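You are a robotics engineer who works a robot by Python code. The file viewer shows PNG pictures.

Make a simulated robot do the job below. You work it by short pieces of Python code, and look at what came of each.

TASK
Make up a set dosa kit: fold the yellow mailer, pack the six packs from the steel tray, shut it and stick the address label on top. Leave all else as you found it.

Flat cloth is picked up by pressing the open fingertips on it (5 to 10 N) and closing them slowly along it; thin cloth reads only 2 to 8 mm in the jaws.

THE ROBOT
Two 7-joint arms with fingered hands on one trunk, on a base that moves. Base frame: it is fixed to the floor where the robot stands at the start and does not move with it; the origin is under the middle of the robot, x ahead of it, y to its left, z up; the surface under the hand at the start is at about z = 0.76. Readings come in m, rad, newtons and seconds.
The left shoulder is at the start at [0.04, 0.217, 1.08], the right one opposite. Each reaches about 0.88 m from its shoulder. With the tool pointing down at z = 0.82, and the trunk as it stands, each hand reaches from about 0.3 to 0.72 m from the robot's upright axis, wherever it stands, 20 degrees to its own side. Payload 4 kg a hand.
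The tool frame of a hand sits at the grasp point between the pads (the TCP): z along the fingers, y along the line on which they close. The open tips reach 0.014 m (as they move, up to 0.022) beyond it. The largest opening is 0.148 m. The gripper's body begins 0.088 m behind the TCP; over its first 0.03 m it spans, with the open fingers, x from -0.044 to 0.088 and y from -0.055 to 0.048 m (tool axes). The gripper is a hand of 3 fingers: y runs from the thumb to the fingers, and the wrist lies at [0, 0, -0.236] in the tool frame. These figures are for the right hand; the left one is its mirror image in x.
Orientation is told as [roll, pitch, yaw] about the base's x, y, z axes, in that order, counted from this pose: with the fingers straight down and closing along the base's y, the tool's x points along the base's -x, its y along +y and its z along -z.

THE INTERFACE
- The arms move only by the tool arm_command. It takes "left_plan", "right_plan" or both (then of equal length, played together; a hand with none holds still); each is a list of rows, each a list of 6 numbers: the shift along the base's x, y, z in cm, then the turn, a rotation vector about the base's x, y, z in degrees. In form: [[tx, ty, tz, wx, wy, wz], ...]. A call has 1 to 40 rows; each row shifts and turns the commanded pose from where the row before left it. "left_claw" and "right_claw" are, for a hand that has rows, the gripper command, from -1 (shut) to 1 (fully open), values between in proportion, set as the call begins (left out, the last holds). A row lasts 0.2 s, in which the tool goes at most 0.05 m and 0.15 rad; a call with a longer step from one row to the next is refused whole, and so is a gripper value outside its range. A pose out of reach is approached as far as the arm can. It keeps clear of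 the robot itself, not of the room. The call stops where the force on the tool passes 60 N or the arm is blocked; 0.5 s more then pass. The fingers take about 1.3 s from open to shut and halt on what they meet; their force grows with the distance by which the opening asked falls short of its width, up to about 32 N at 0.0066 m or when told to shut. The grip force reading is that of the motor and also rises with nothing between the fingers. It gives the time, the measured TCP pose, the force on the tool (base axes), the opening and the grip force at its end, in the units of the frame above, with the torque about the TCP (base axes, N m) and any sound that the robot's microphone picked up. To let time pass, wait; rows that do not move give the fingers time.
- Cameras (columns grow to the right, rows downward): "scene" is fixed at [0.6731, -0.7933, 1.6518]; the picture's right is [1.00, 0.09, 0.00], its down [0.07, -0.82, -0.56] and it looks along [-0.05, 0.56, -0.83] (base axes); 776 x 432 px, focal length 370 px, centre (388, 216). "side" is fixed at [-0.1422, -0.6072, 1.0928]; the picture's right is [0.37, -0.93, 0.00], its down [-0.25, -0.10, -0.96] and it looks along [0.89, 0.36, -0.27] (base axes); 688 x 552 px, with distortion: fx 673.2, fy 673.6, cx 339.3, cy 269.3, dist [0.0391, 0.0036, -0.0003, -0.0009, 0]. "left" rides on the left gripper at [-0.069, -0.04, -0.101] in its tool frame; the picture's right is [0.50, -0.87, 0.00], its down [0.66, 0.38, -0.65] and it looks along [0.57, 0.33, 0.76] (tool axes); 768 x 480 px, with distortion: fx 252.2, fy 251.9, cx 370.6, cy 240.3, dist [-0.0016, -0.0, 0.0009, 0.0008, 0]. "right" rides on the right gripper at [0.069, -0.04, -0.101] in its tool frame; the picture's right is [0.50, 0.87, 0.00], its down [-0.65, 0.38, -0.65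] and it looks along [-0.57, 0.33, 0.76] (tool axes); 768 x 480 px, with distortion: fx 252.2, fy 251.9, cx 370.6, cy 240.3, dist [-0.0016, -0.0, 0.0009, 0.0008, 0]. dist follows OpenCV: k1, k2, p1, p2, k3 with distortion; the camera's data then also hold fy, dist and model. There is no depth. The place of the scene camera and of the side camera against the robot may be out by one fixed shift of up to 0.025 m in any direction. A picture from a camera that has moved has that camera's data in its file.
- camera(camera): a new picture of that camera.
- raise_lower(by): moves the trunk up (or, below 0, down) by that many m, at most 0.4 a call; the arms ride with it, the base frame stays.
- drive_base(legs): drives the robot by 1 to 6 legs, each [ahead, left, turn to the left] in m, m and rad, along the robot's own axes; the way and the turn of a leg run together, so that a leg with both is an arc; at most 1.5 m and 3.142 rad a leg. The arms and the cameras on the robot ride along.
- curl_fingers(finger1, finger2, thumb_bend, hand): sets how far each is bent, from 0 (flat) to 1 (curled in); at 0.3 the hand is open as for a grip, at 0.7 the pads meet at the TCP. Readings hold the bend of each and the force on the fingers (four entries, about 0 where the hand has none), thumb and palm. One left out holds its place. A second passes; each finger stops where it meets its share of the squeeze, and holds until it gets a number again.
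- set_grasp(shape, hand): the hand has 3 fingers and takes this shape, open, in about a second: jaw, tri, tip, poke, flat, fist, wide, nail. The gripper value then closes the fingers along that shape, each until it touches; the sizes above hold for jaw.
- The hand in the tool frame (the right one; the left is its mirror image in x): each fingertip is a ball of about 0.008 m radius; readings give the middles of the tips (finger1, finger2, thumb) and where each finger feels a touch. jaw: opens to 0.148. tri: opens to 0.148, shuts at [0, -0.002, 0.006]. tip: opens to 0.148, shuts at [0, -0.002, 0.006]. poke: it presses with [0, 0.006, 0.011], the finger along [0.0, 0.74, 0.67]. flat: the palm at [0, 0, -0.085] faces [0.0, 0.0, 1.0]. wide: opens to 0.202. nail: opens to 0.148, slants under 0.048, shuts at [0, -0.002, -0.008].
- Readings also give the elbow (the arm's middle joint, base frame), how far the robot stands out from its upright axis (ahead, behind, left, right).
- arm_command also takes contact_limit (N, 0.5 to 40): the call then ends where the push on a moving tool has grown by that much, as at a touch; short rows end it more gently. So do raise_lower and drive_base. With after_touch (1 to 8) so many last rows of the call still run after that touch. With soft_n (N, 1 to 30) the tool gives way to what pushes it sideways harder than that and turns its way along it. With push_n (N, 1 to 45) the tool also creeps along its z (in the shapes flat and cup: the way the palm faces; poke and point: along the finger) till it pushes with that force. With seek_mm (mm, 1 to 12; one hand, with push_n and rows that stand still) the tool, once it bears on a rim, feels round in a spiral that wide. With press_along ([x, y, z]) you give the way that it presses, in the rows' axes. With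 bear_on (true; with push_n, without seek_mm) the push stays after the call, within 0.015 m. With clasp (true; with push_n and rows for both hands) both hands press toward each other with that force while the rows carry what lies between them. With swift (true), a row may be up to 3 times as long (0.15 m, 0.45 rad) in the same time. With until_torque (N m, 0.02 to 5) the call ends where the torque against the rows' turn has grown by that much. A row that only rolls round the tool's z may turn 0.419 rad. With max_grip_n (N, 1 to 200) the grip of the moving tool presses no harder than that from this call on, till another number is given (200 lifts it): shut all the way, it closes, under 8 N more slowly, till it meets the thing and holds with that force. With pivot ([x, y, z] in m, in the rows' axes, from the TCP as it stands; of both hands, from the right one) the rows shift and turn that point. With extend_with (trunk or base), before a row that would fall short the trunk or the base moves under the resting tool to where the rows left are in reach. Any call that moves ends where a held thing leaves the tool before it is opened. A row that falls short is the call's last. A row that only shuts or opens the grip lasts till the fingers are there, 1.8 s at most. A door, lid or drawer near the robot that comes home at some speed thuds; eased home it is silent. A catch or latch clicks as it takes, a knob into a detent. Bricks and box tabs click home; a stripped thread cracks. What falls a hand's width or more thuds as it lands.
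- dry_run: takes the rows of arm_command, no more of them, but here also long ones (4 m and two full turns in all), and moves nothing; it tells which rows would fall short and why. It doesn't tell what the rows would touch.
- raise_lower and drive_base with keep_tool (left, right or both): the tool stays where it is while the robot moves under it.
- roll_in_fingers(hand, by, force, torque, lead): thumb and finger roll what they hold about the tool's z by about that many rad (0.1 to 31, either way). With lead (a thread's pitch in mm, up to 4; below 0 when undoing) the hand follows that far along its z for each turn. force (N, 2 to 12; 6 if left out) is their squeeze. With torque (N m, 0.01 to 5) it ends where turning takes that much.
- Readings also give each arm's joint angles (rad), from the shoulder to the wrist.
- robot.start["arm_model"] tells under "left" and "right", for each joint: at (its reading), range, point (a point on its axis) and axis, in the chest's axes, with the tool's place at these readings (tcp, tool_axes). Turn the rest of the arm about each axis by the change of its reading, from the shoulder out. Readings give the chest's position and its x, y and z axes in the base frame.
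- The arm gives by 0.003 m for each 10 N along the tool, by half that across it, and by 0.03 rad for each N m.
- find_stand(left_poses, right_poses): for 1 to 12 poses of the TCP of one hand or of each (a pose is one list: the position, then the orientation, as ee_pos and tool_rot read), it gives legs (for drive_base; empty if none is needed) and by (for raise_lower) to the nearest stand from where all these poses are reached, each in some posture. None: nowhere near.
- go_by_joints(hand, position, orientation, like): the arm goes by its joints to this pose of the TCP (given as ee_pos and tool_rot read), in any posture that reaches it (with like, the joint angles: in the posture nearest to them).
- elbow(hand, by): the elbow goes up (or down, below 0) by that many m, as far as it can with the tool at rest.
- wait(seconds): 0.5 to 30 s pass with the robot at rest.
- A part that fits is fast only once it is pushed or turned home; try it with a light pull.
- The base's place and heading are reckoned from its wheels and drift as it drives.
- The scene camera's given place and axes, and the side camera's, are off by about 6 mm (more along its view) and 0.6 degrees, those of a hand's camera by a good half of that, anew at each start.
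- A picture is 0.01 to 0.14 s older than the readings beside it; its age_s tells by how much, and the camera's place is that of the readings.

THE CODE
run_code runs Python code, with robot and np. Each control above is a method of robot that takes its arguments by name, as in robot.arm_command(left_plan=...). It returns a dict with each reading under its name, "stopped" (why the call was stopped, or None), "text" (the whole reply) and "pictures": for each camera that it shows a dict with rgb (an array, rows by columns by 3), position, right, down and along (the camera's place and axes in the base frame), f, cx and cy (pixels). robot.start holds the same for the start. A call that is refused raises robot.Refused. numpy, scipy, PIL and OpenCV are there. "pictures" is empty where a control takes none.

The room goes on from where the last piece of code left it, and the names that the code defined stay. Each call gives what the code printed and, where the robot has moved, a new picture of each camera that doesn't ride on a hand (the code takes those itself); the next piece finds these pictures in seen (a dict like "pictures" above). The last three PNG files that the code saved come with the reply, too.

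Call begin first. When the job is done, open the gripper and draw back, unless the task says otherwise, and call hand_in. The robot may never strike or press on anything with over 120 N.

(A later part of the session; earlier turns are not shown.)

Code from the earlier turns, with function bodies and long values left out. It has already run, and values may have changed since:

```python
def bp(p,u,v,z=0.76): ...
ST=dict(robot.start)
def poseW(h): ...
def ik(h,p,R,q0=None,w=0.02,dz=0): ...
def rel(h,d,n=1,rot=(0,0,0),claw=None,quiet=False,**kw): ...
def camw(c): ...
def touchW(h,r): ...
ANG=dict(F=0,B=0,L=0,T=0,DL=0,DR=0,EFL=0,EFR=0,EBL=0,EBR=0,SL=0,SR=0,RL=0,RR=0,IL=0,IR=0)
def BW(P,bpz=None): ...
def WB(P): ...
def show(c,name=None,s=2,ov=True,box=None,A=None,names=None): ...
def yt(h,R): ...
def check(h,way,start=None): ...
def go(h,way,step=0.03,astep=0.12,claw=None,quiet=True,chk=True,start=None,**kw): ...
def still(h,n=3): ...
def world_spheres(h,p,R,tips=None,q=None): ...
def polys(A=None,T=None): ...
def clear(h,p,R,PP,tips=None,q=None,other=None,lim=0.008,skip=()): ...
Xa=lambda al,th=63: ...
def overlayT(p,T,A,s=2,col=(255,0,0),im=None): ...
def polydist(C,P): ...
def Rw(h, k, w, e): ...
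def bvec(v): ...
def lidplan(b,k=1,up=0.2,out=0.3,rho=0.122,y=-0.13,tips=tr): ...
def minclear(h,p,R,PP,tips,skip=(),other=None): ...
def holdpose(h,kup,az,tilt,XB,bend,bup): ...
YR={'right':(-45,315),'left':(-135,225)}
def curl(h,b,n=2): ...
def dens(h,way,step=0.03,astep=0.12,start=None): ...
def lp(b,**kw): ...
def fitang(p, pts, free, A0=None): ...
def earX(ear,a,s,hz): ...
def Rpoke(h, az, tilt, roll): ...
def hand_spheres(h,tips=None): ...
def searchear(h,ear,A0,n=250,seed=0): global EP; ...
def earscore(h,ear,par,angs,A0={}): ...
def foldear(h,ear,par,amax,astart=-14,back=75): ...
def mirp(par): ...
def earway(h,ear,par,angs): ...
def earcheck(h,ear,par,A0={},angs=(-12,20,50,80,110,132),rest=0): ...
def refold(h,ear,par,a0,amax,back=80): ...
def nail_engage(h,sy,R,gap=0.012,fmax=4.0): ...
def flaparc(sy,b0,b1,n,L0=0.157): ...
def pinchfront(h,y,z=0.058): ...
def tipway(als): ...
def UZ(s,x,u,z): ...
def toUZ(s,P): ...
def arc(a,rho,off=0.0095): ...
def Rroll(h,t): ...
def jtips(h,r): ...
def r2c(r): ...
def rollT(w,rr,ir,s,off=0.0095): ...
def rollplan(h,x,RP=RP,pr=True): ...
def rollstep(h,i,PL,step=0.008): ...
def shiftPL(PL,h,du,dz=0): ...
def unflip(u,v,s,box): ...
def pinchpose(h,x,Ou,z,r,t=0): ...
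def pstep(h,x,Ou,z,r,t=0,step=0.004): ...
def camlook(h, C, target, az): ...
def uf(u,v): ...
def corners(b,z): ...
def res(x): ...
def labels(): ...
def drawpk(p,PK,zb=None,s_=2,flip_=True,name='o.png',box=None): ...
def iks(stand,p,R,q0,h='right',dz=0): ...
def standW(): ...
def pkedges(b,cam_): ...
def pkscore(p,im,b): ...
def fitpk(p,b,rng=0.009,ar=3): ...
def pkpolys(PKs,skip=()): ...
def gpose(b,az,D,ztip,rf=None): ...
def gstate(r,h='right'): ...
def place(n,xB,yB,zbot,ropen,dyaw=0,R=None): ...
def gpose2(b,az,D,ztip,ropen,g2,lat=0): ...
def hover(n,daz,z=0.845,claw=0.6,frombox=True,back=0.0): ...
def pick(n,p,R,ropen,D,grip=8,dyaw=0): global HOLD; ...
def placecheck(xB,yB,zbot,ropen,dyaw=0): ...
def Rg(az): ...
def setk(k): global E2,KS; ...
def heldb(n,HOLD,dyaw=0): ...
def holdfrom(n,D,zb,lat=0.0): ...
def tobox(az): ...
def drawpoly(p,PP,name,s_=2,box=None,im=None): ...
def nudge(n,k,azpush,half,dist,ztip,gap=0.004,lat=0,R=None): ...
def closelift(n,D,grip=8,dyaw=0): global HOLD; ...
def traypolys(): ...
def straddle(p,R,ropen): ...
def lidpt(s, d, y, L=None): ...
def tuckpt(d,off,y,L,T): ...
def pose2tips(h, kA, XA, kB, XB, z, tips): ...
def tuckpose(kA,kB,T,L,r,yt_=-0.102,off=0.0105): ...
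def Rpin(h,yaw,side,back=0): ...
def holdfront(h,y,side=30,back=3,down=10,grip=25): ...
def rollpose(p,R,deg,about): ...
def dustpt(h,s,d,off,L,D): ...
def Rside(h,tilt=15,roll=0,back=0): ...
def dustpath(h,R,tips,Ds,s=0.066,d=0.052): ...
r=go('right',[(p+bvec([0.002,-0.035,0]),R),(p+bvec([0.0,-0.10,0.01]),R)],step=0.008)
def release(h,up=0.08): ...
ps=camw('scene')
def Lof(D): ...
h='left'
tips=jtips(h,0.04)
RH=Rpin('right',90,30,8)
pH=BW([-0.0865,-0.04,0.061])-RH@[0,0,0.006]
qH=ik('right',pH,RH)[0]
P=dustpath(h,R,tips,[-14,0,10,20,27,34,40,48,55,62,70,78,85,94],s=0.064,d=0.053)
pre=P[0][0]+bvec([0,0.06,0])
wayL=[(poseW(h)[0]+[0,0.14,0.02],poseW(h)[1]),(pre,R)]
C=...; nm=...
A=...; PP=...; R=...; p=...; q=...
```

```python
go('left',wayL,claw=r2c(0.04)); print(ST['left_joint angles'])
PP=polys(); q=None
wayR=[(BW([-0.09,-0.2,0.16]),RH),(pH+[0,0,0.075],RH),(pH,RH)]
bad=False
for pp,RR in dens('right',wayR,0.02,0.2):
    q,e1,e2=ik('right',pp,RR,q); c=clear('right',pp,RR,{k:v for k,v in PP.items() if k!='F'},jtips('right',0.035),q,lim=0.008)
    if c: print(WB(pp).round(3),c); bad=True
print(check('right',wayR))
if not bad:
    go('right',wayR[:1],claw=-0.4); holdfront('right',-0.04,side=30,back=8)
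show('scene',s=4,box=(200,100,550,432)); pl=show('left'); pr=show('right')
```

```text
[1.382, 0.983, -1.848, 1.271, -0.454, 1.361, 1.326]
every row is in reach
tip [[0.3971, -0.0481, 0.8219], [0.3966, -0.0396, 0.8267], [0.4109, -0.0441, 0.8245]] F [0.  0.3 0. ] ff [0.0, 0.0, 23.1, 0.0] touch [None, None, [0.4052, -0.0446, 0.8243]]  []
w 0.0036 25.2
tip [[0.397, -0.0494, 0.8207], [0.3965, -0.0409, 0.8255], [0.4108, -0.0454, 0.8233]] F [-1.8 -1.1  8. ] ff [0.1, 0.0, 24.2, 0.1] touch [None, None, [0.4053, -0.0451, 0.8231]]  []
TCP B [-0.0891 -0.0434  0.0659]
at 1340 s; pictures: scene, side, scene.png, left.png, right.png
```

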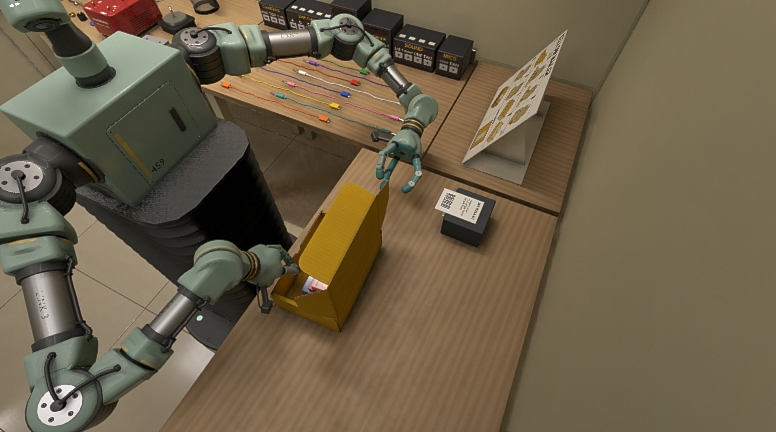

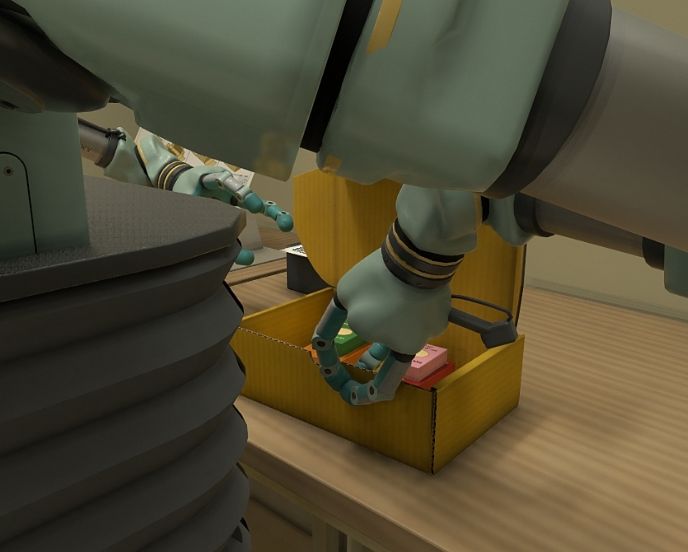

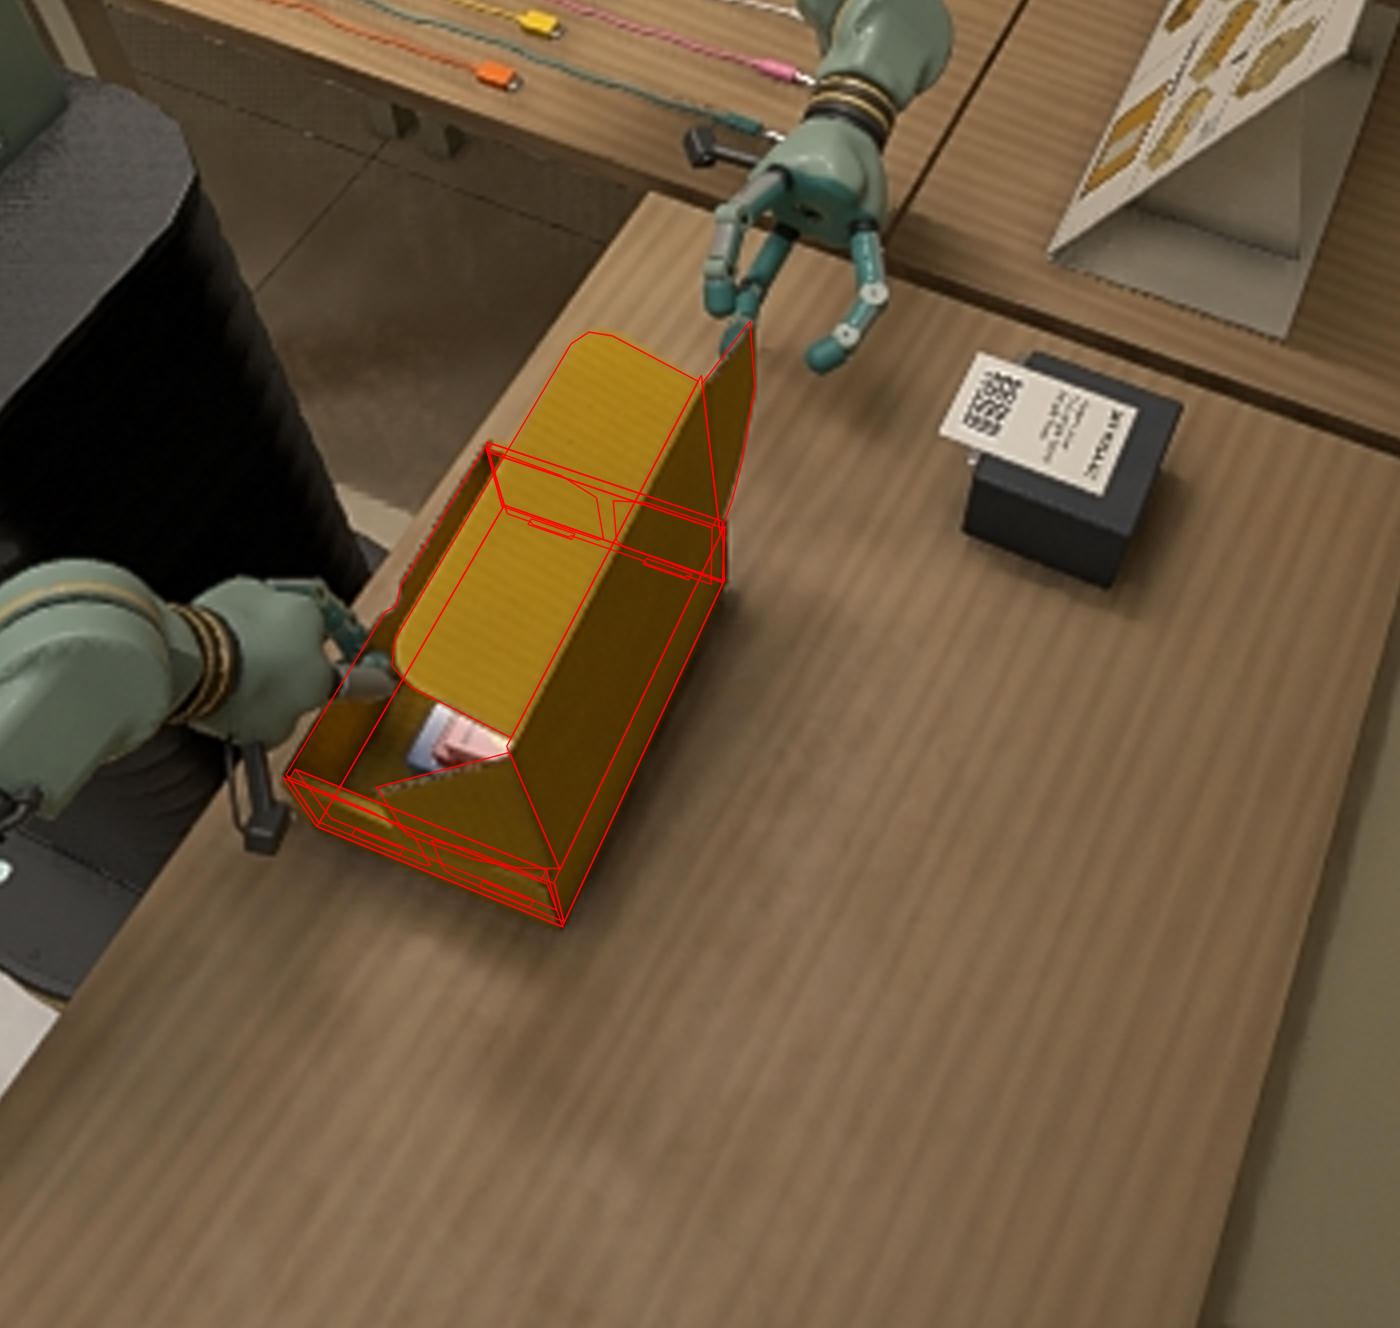

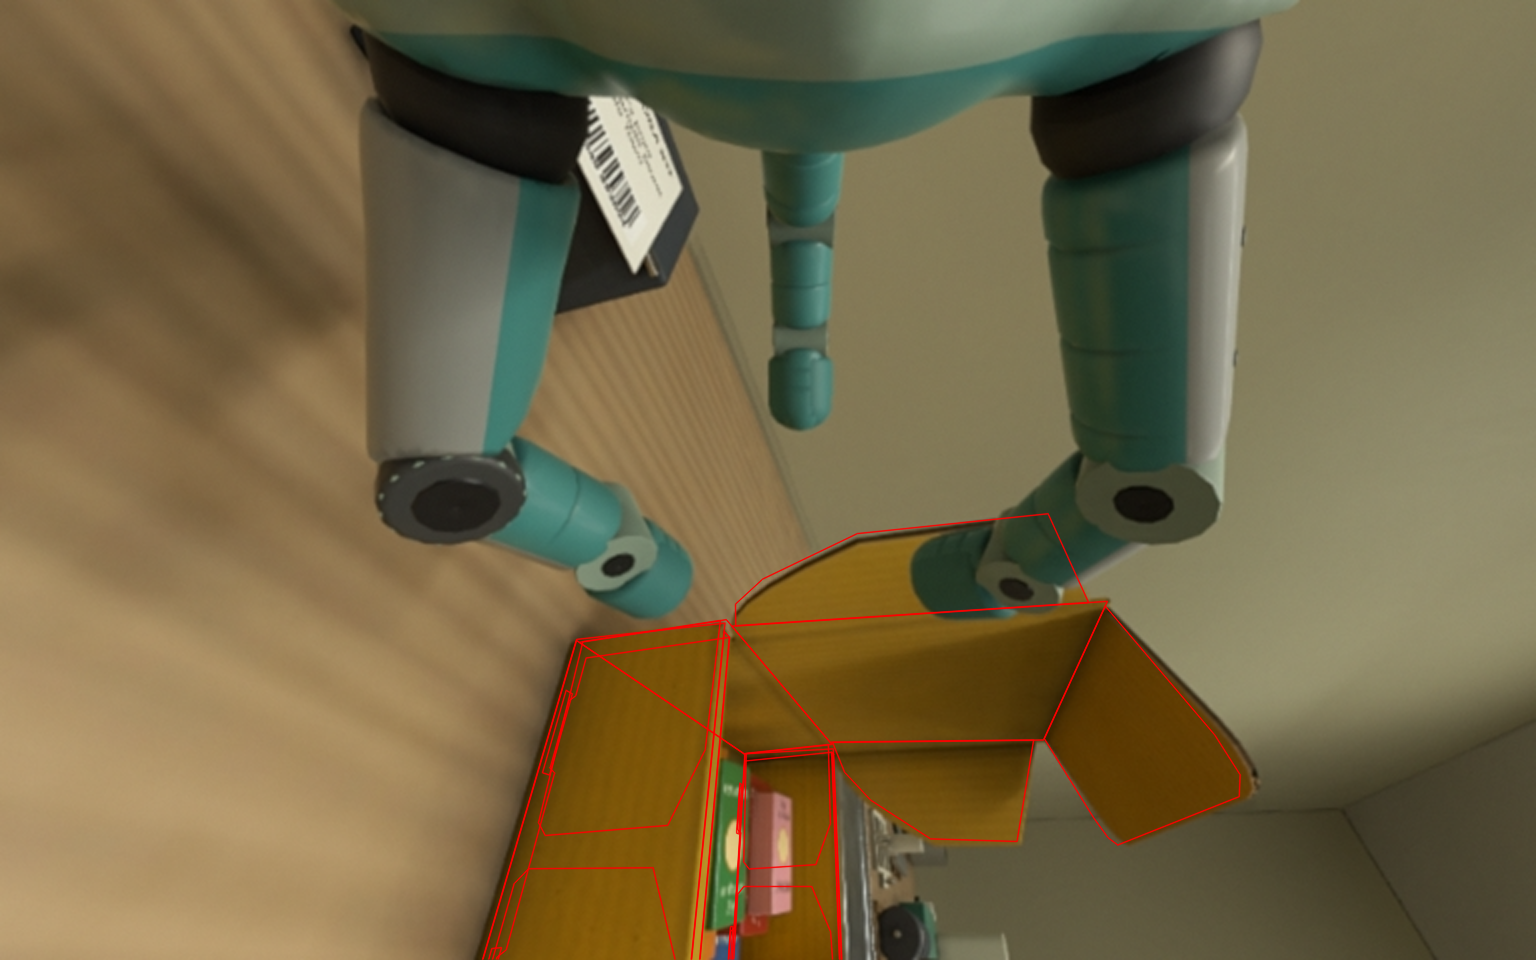

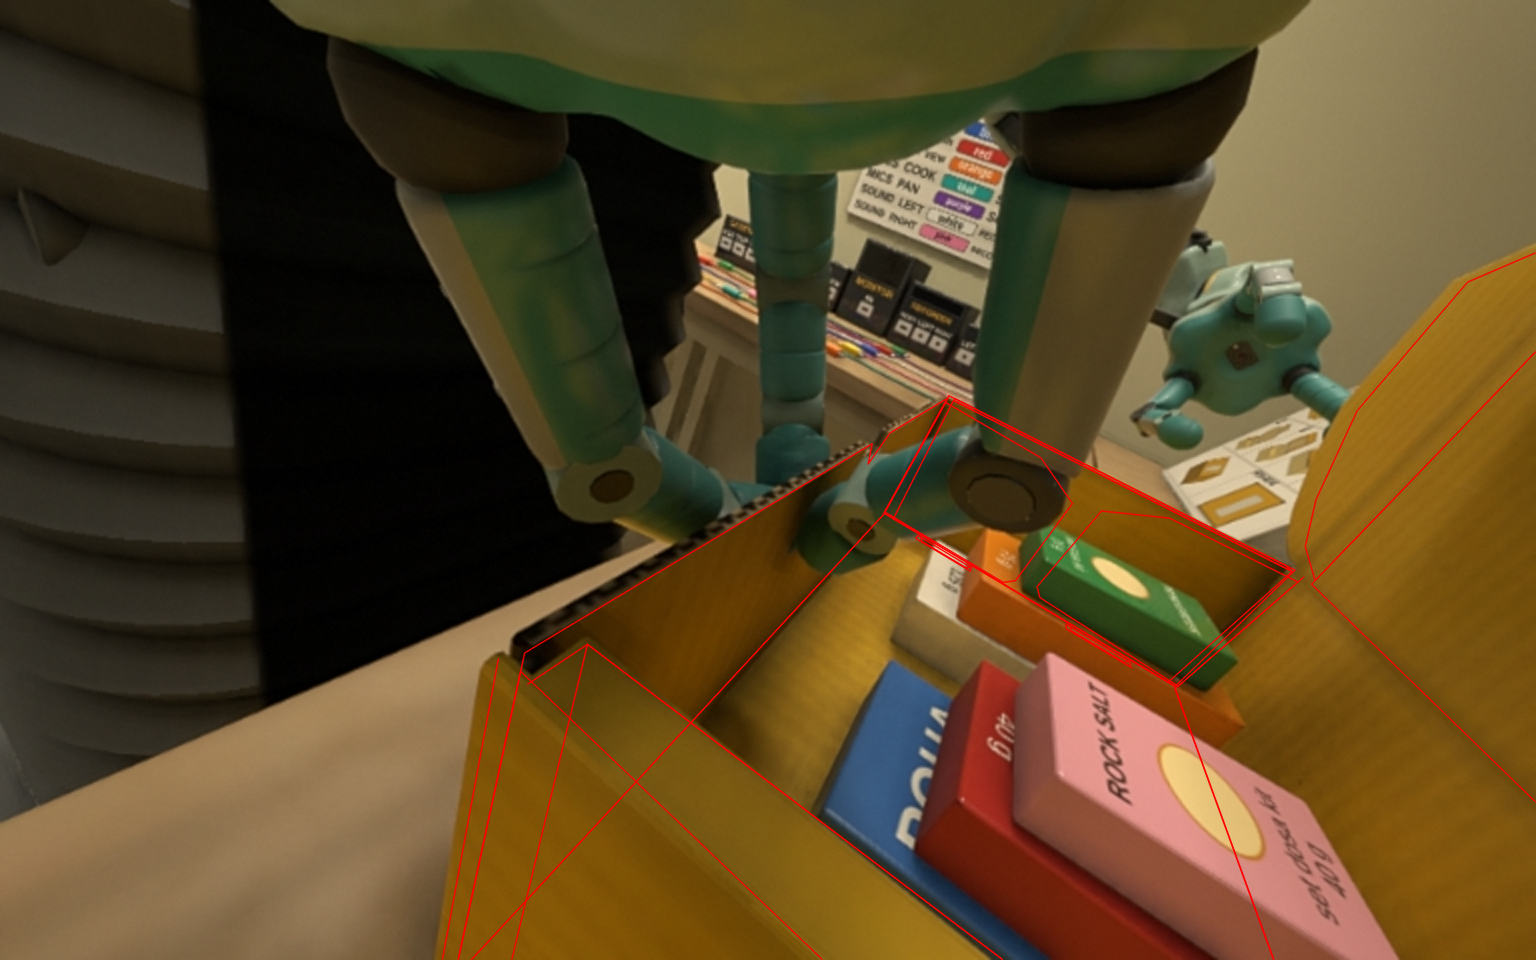

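```python
h='left'; tips=jtips(h,0.04); R=Rside(h,15)
P=dustpath(h,R,tips,[-14,0,10,20,27,34,40,48,55,62,70,78,85,94],s=0.066,d=0.051)
r=go(h,[(P[0][0],R)],step=0.01,contact_limit=3); gstate(r,h)
for p,R_,A in P[1:8]:
    r=go(h,[(p,R_)],step=0.004); gstate(r,h); t=touchW(h,r); print(A,None if t is None else [None if a is None else WB(a).round(3).tolist() for a in t])
show('scene',s=4,box=(200,100,550,432),A=A); pl=show('left',A=A); pr=show('right',A=A)
```

```text
r [0.0391 0.0405 0.0404] z [0.0058 0.0058 0.0059] ff [0.1, 0.0, 0.0, 0.0, 0.1, 0.0] w 0.0637 F [-0.4  1.   0.3] 
r [0.0391 0.0405 0.0404] z [0.0058 0.0058 0.0059] ff [0.0, 0.0, 0.0, 0.1, 0.0, 0.0] w 0.0637 F [-0.1 -0.5 -0.2] 
{'L': 5, 'DL': 0} None
r [0.0391 0.0411 0.0404] z [0.0058 0.0058 0.0059] ff [0.1, 1.4, 0.0, 0.1, 0.0, 0.1] w 0.0641 F [ 2.3 -1.2  0.9] 
{'L': np.float64(12.777865194220542), 'DL': 10} [None, [0.072, 0.169, 0.141], None]
r [0.0391 0.0397 0.0404] z [0.0058 0.0062 0.0059] ff [0.0, 2.5, 0.1, 0.1, 0.0, 0.1] w 0.0635 F [2.7 0.  0.9] 
{'L': np.float64(19.84310517686592), 'DL': 20} [None, [0.055, 0.166, 0.136], None]
r [0.0391 0.0394 0.0404] z [0.0058 0.0066 0.0059] ff [0.1, 2.8, 0.0, 0.0, 0.1, 0.0] w 0.0633 F [2.9 0.4 1.3] 
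{'L': np.float64(24.0), 'DL': 27} [None, [0.047, 0.163, 0.132], None]
r [0.0391 0.0398 0.0404] z [0.0058 0.0054 0.0059] ff [0.1, 2.7, 0.0, 0.1, 0.0, 0.1] w 0.0637 F [2.2 1.2 0.5] 
{'L': np.float64(22.678561773601242), 'DL': 34} [None, [0.041, 0.162, 0.131], None]
r [0.0391 0.0397 0.0404] z [0.0058 0.0054 0.0059] ff [0.1, 2.4, 0.1, 0.1, 0.0, 0.0] w 0.0634 F [1.5 0.9 0.6] 
{'L': np.float64(21.3352837764222), 'DL': 40} [None, [0.036, 0.159, 0.129], None]
r [0.0391 0.0409 0.0404] z [0.0058 0.0058 0.0059] ff [0.0, 2.8, 0.0, 0.0, 0.0, 0.1] w 0.0637 F [2.3 1.5 0.8] 
{'L': np.float64(19.268673882493978), 'DL': 48} [None, [0.037, 0.152, 0.133], None]
at 1352 s; pictures: scene, side, scene.png, left.png, right.png
```

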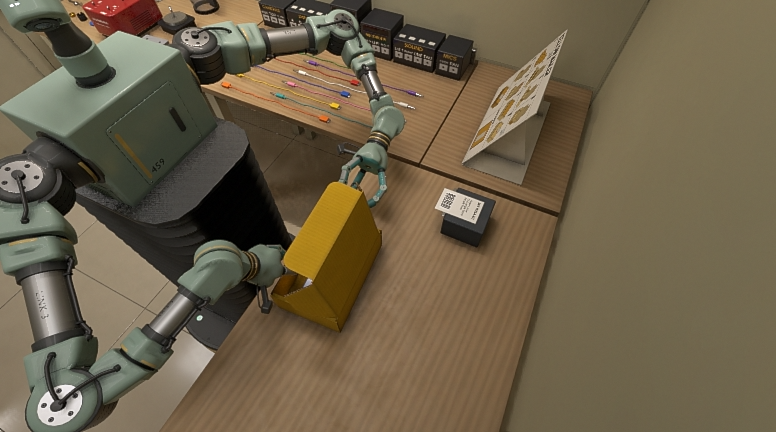

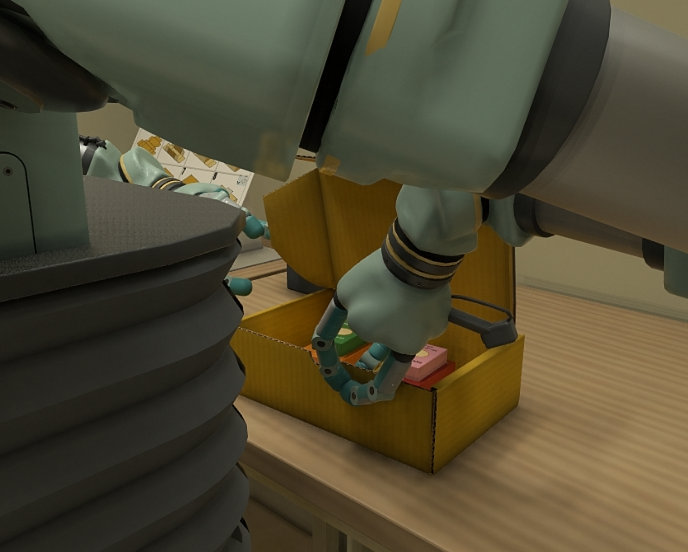

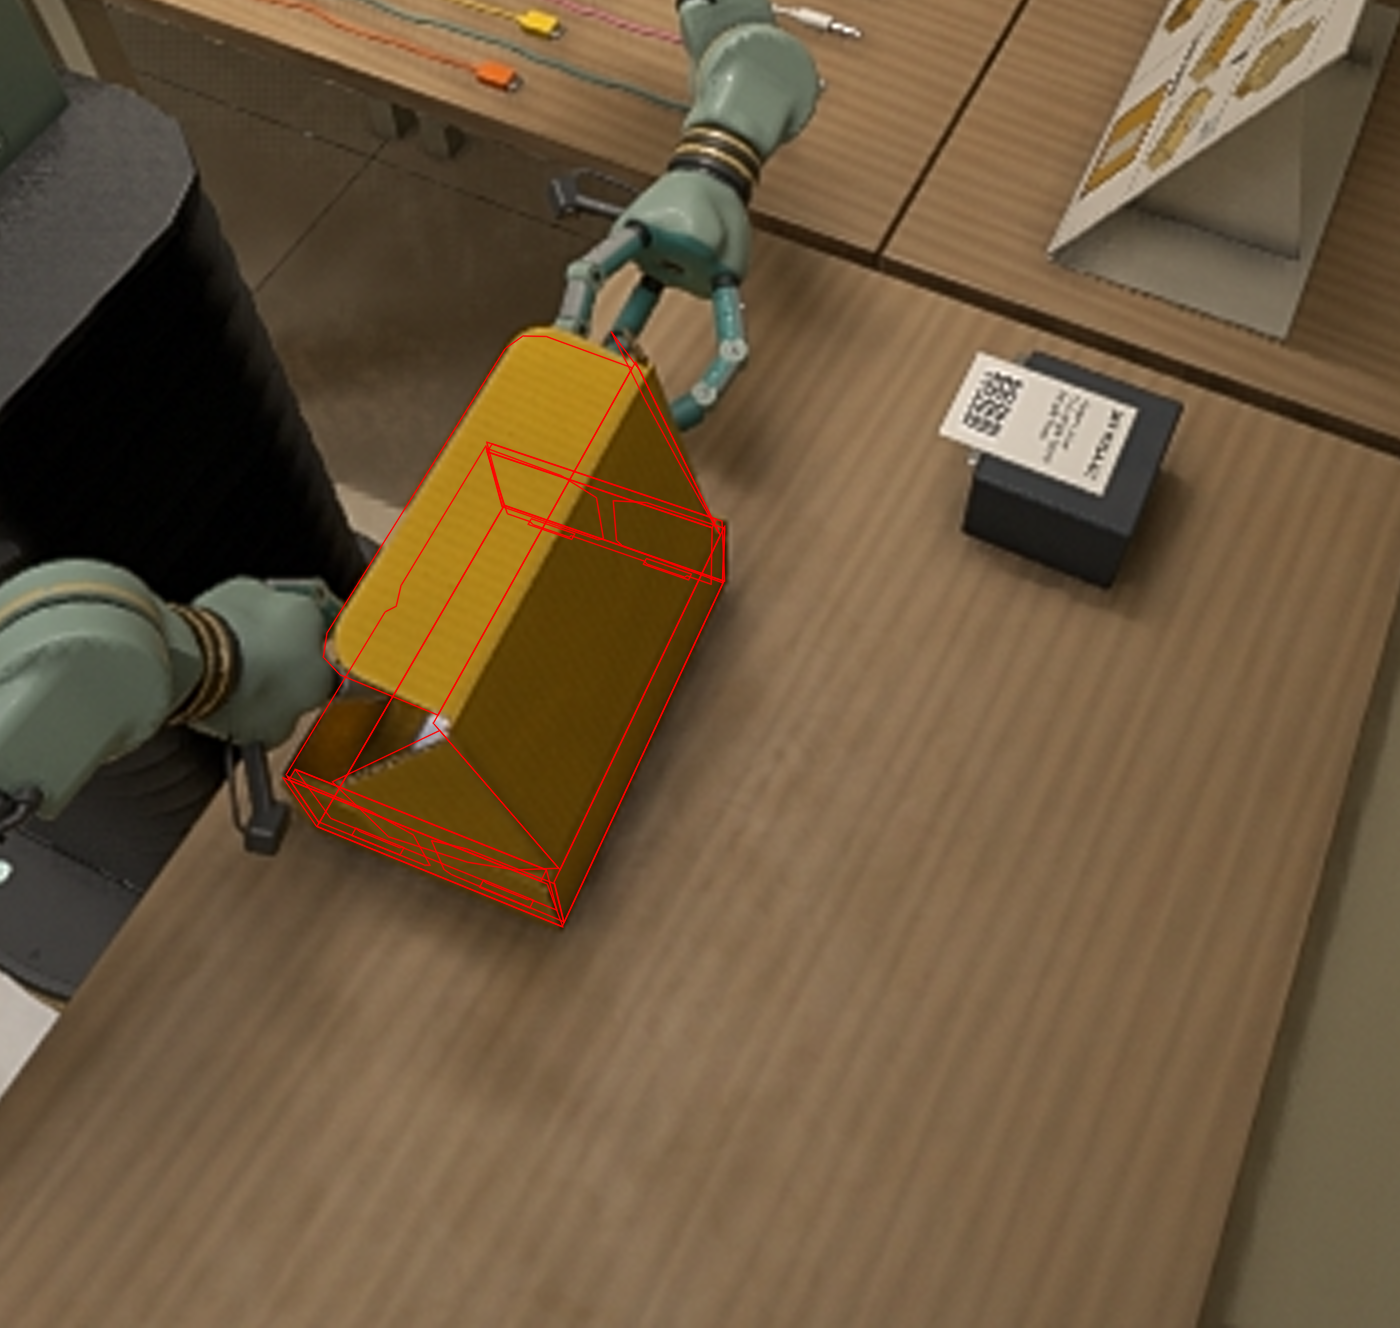

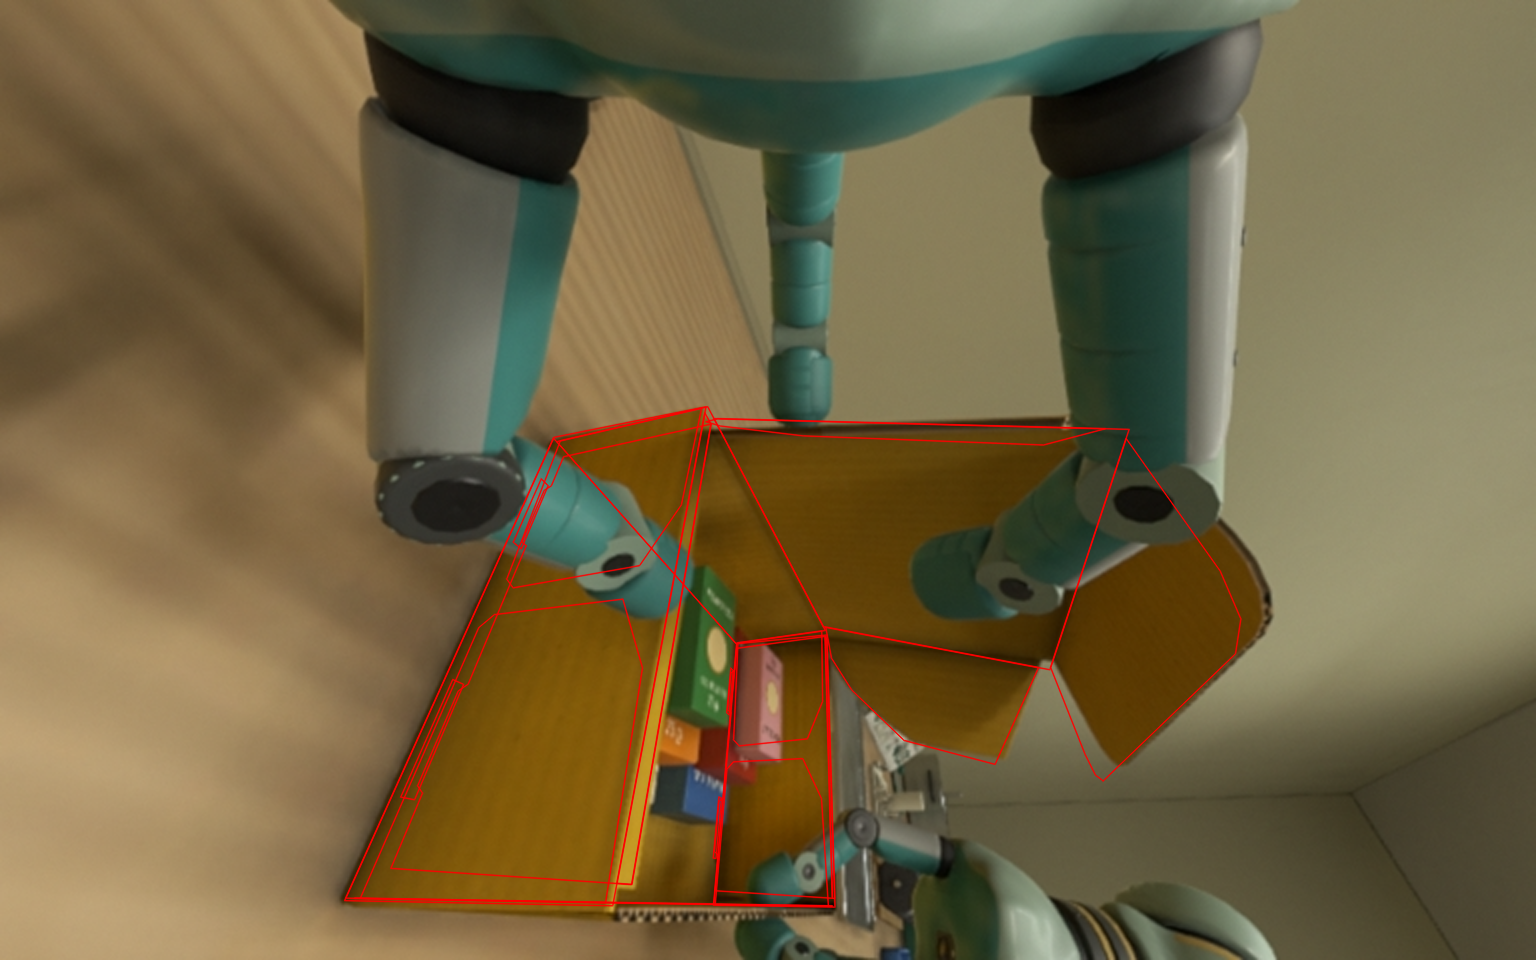

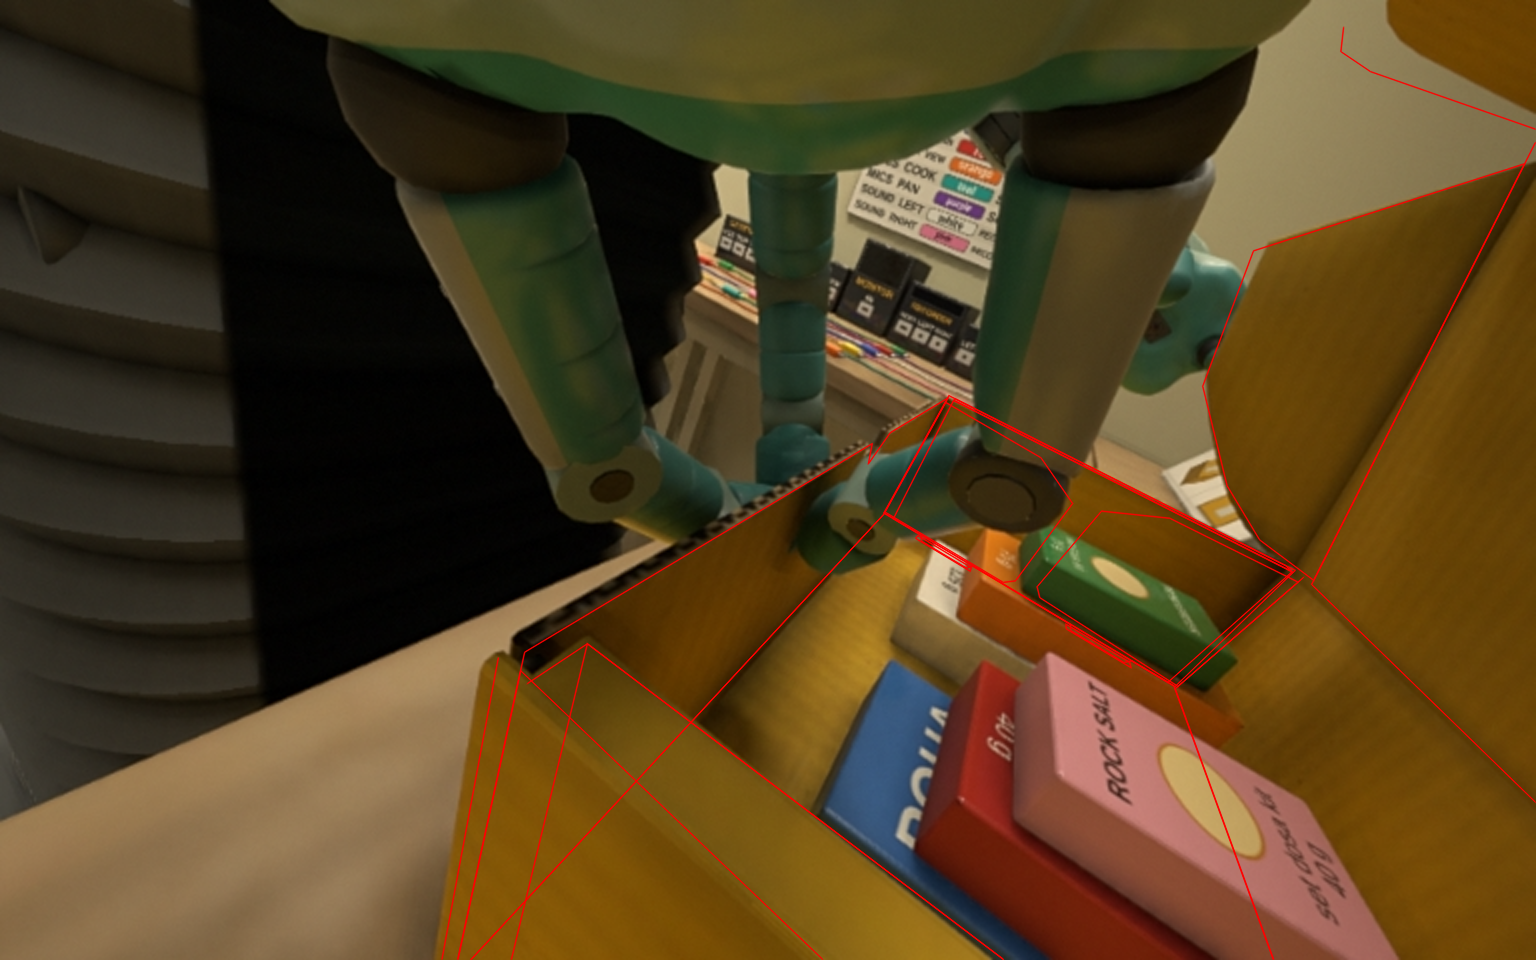

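```python
def Lof(D): return 4+17*max(0,np.cos(np.radians(D)))/np.cos(np.radians(27))+1.5
P=dustpath(h,R,tips,[55,62,70,78,85,95],s=0.066,d=0.050)
for p,R_,A in P:
    r=go(h,[(p,R_)],step=0.004); gstate(r,h); t=touchW(h,r); print(A,None if t is None else [None if a is None else WB(a).round(3).tolist() for a in t])
pr=show('right',name='r1.png',A=A)
p,R=poseW(h)
r=go(h,[(p+bvec([0.002,0.035,0]),R),(p+bvec([0.0,0.08,0.02]),R)],step=0.008); gstate(r,h)
A={'L':6,'DL':63}
pl=show('left',A=A); pr=show('right',A=A)
```

```text
r [0.0391 0.0397 0.0404] z [0.0058 0.0057 0.0059] ff [0.1, 2.9, 0.0, 0.0, 0.0, 0.0] w 0.0628 F [1.2 2.3 0.2] 
{'L': np.float64(16.4435780246951), 'DL': 55} [None, [0.037, 0.144, 0.134], None]
r [0.0391 0.0397 0.0404] z [0.0058 0.0068 0.0059] ff [0.0, 2.9, 0.0, 0.0, 0.1, 0.0] w 0.0629 F [ 0.9  2.5 -0.9] 
{'L': np.float64(14.457304296542812), 'DL': 62} [None, [0.035, 0.14, 0.136], None]
r [0.0391 0.0404 0.0404] z [0.0058 0.0067 0.0059] ff [0.0, 2.3, 0.1, 0.0, 0.1, 0.0] w 0.0633 F [ 1.   2.5 -0.3] 
{'L': np.float64(12.025589071115665), 'DL': 70} [None, [0.034, 0.134, 0.136], None]
r [0.0391 0.0404 0.0404] z [0.0058 0.0065 0.0059] ff [0.1, 2.6, 0.1, 0.0, 0.1, 0.1] w 0.0636 F [ 0.7  2.2 -0.6] 
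{'L': np.float64(9.466860677166807), 'DL': 78} [None, [0.033, 0.127, 0.139], None]
r [0.0391 0.0386 0.0404] z [0.0058 0.0054 0.0059] ff [0.0, 1.8, 0.0, 0.1, 0.1, 0.0] w 0.0633 F [ 0.8  2.7 -0.4] 
{'L': np.float64(7.162892006385525), 'DL': 85} [None, [0.031, 0.12, 0.143], None]
r [0.0391 0.0391 0.0404] z [0.0058 0.0062 0.0059] ff [0.0, 2.3, 0.0, 0.0, 0.0, 0.0] w 0.0631 F [-1.3  1.8  0.2] 
{'L': np.float64(5.5), 'DL': 95} [None, [0.034, 0.113, 0.143], None]
r [0.0391 0.0407 0.0404] z [0.0058 0.0062 0.0059] ff [0.1, 0.2, 0.0, 0.1, 0.0, 0.0] w 0.0631 F [ 0.   0.  -0.1]
at 1361 s; pictures: scene, side, r1.png, left.png, right.png
```

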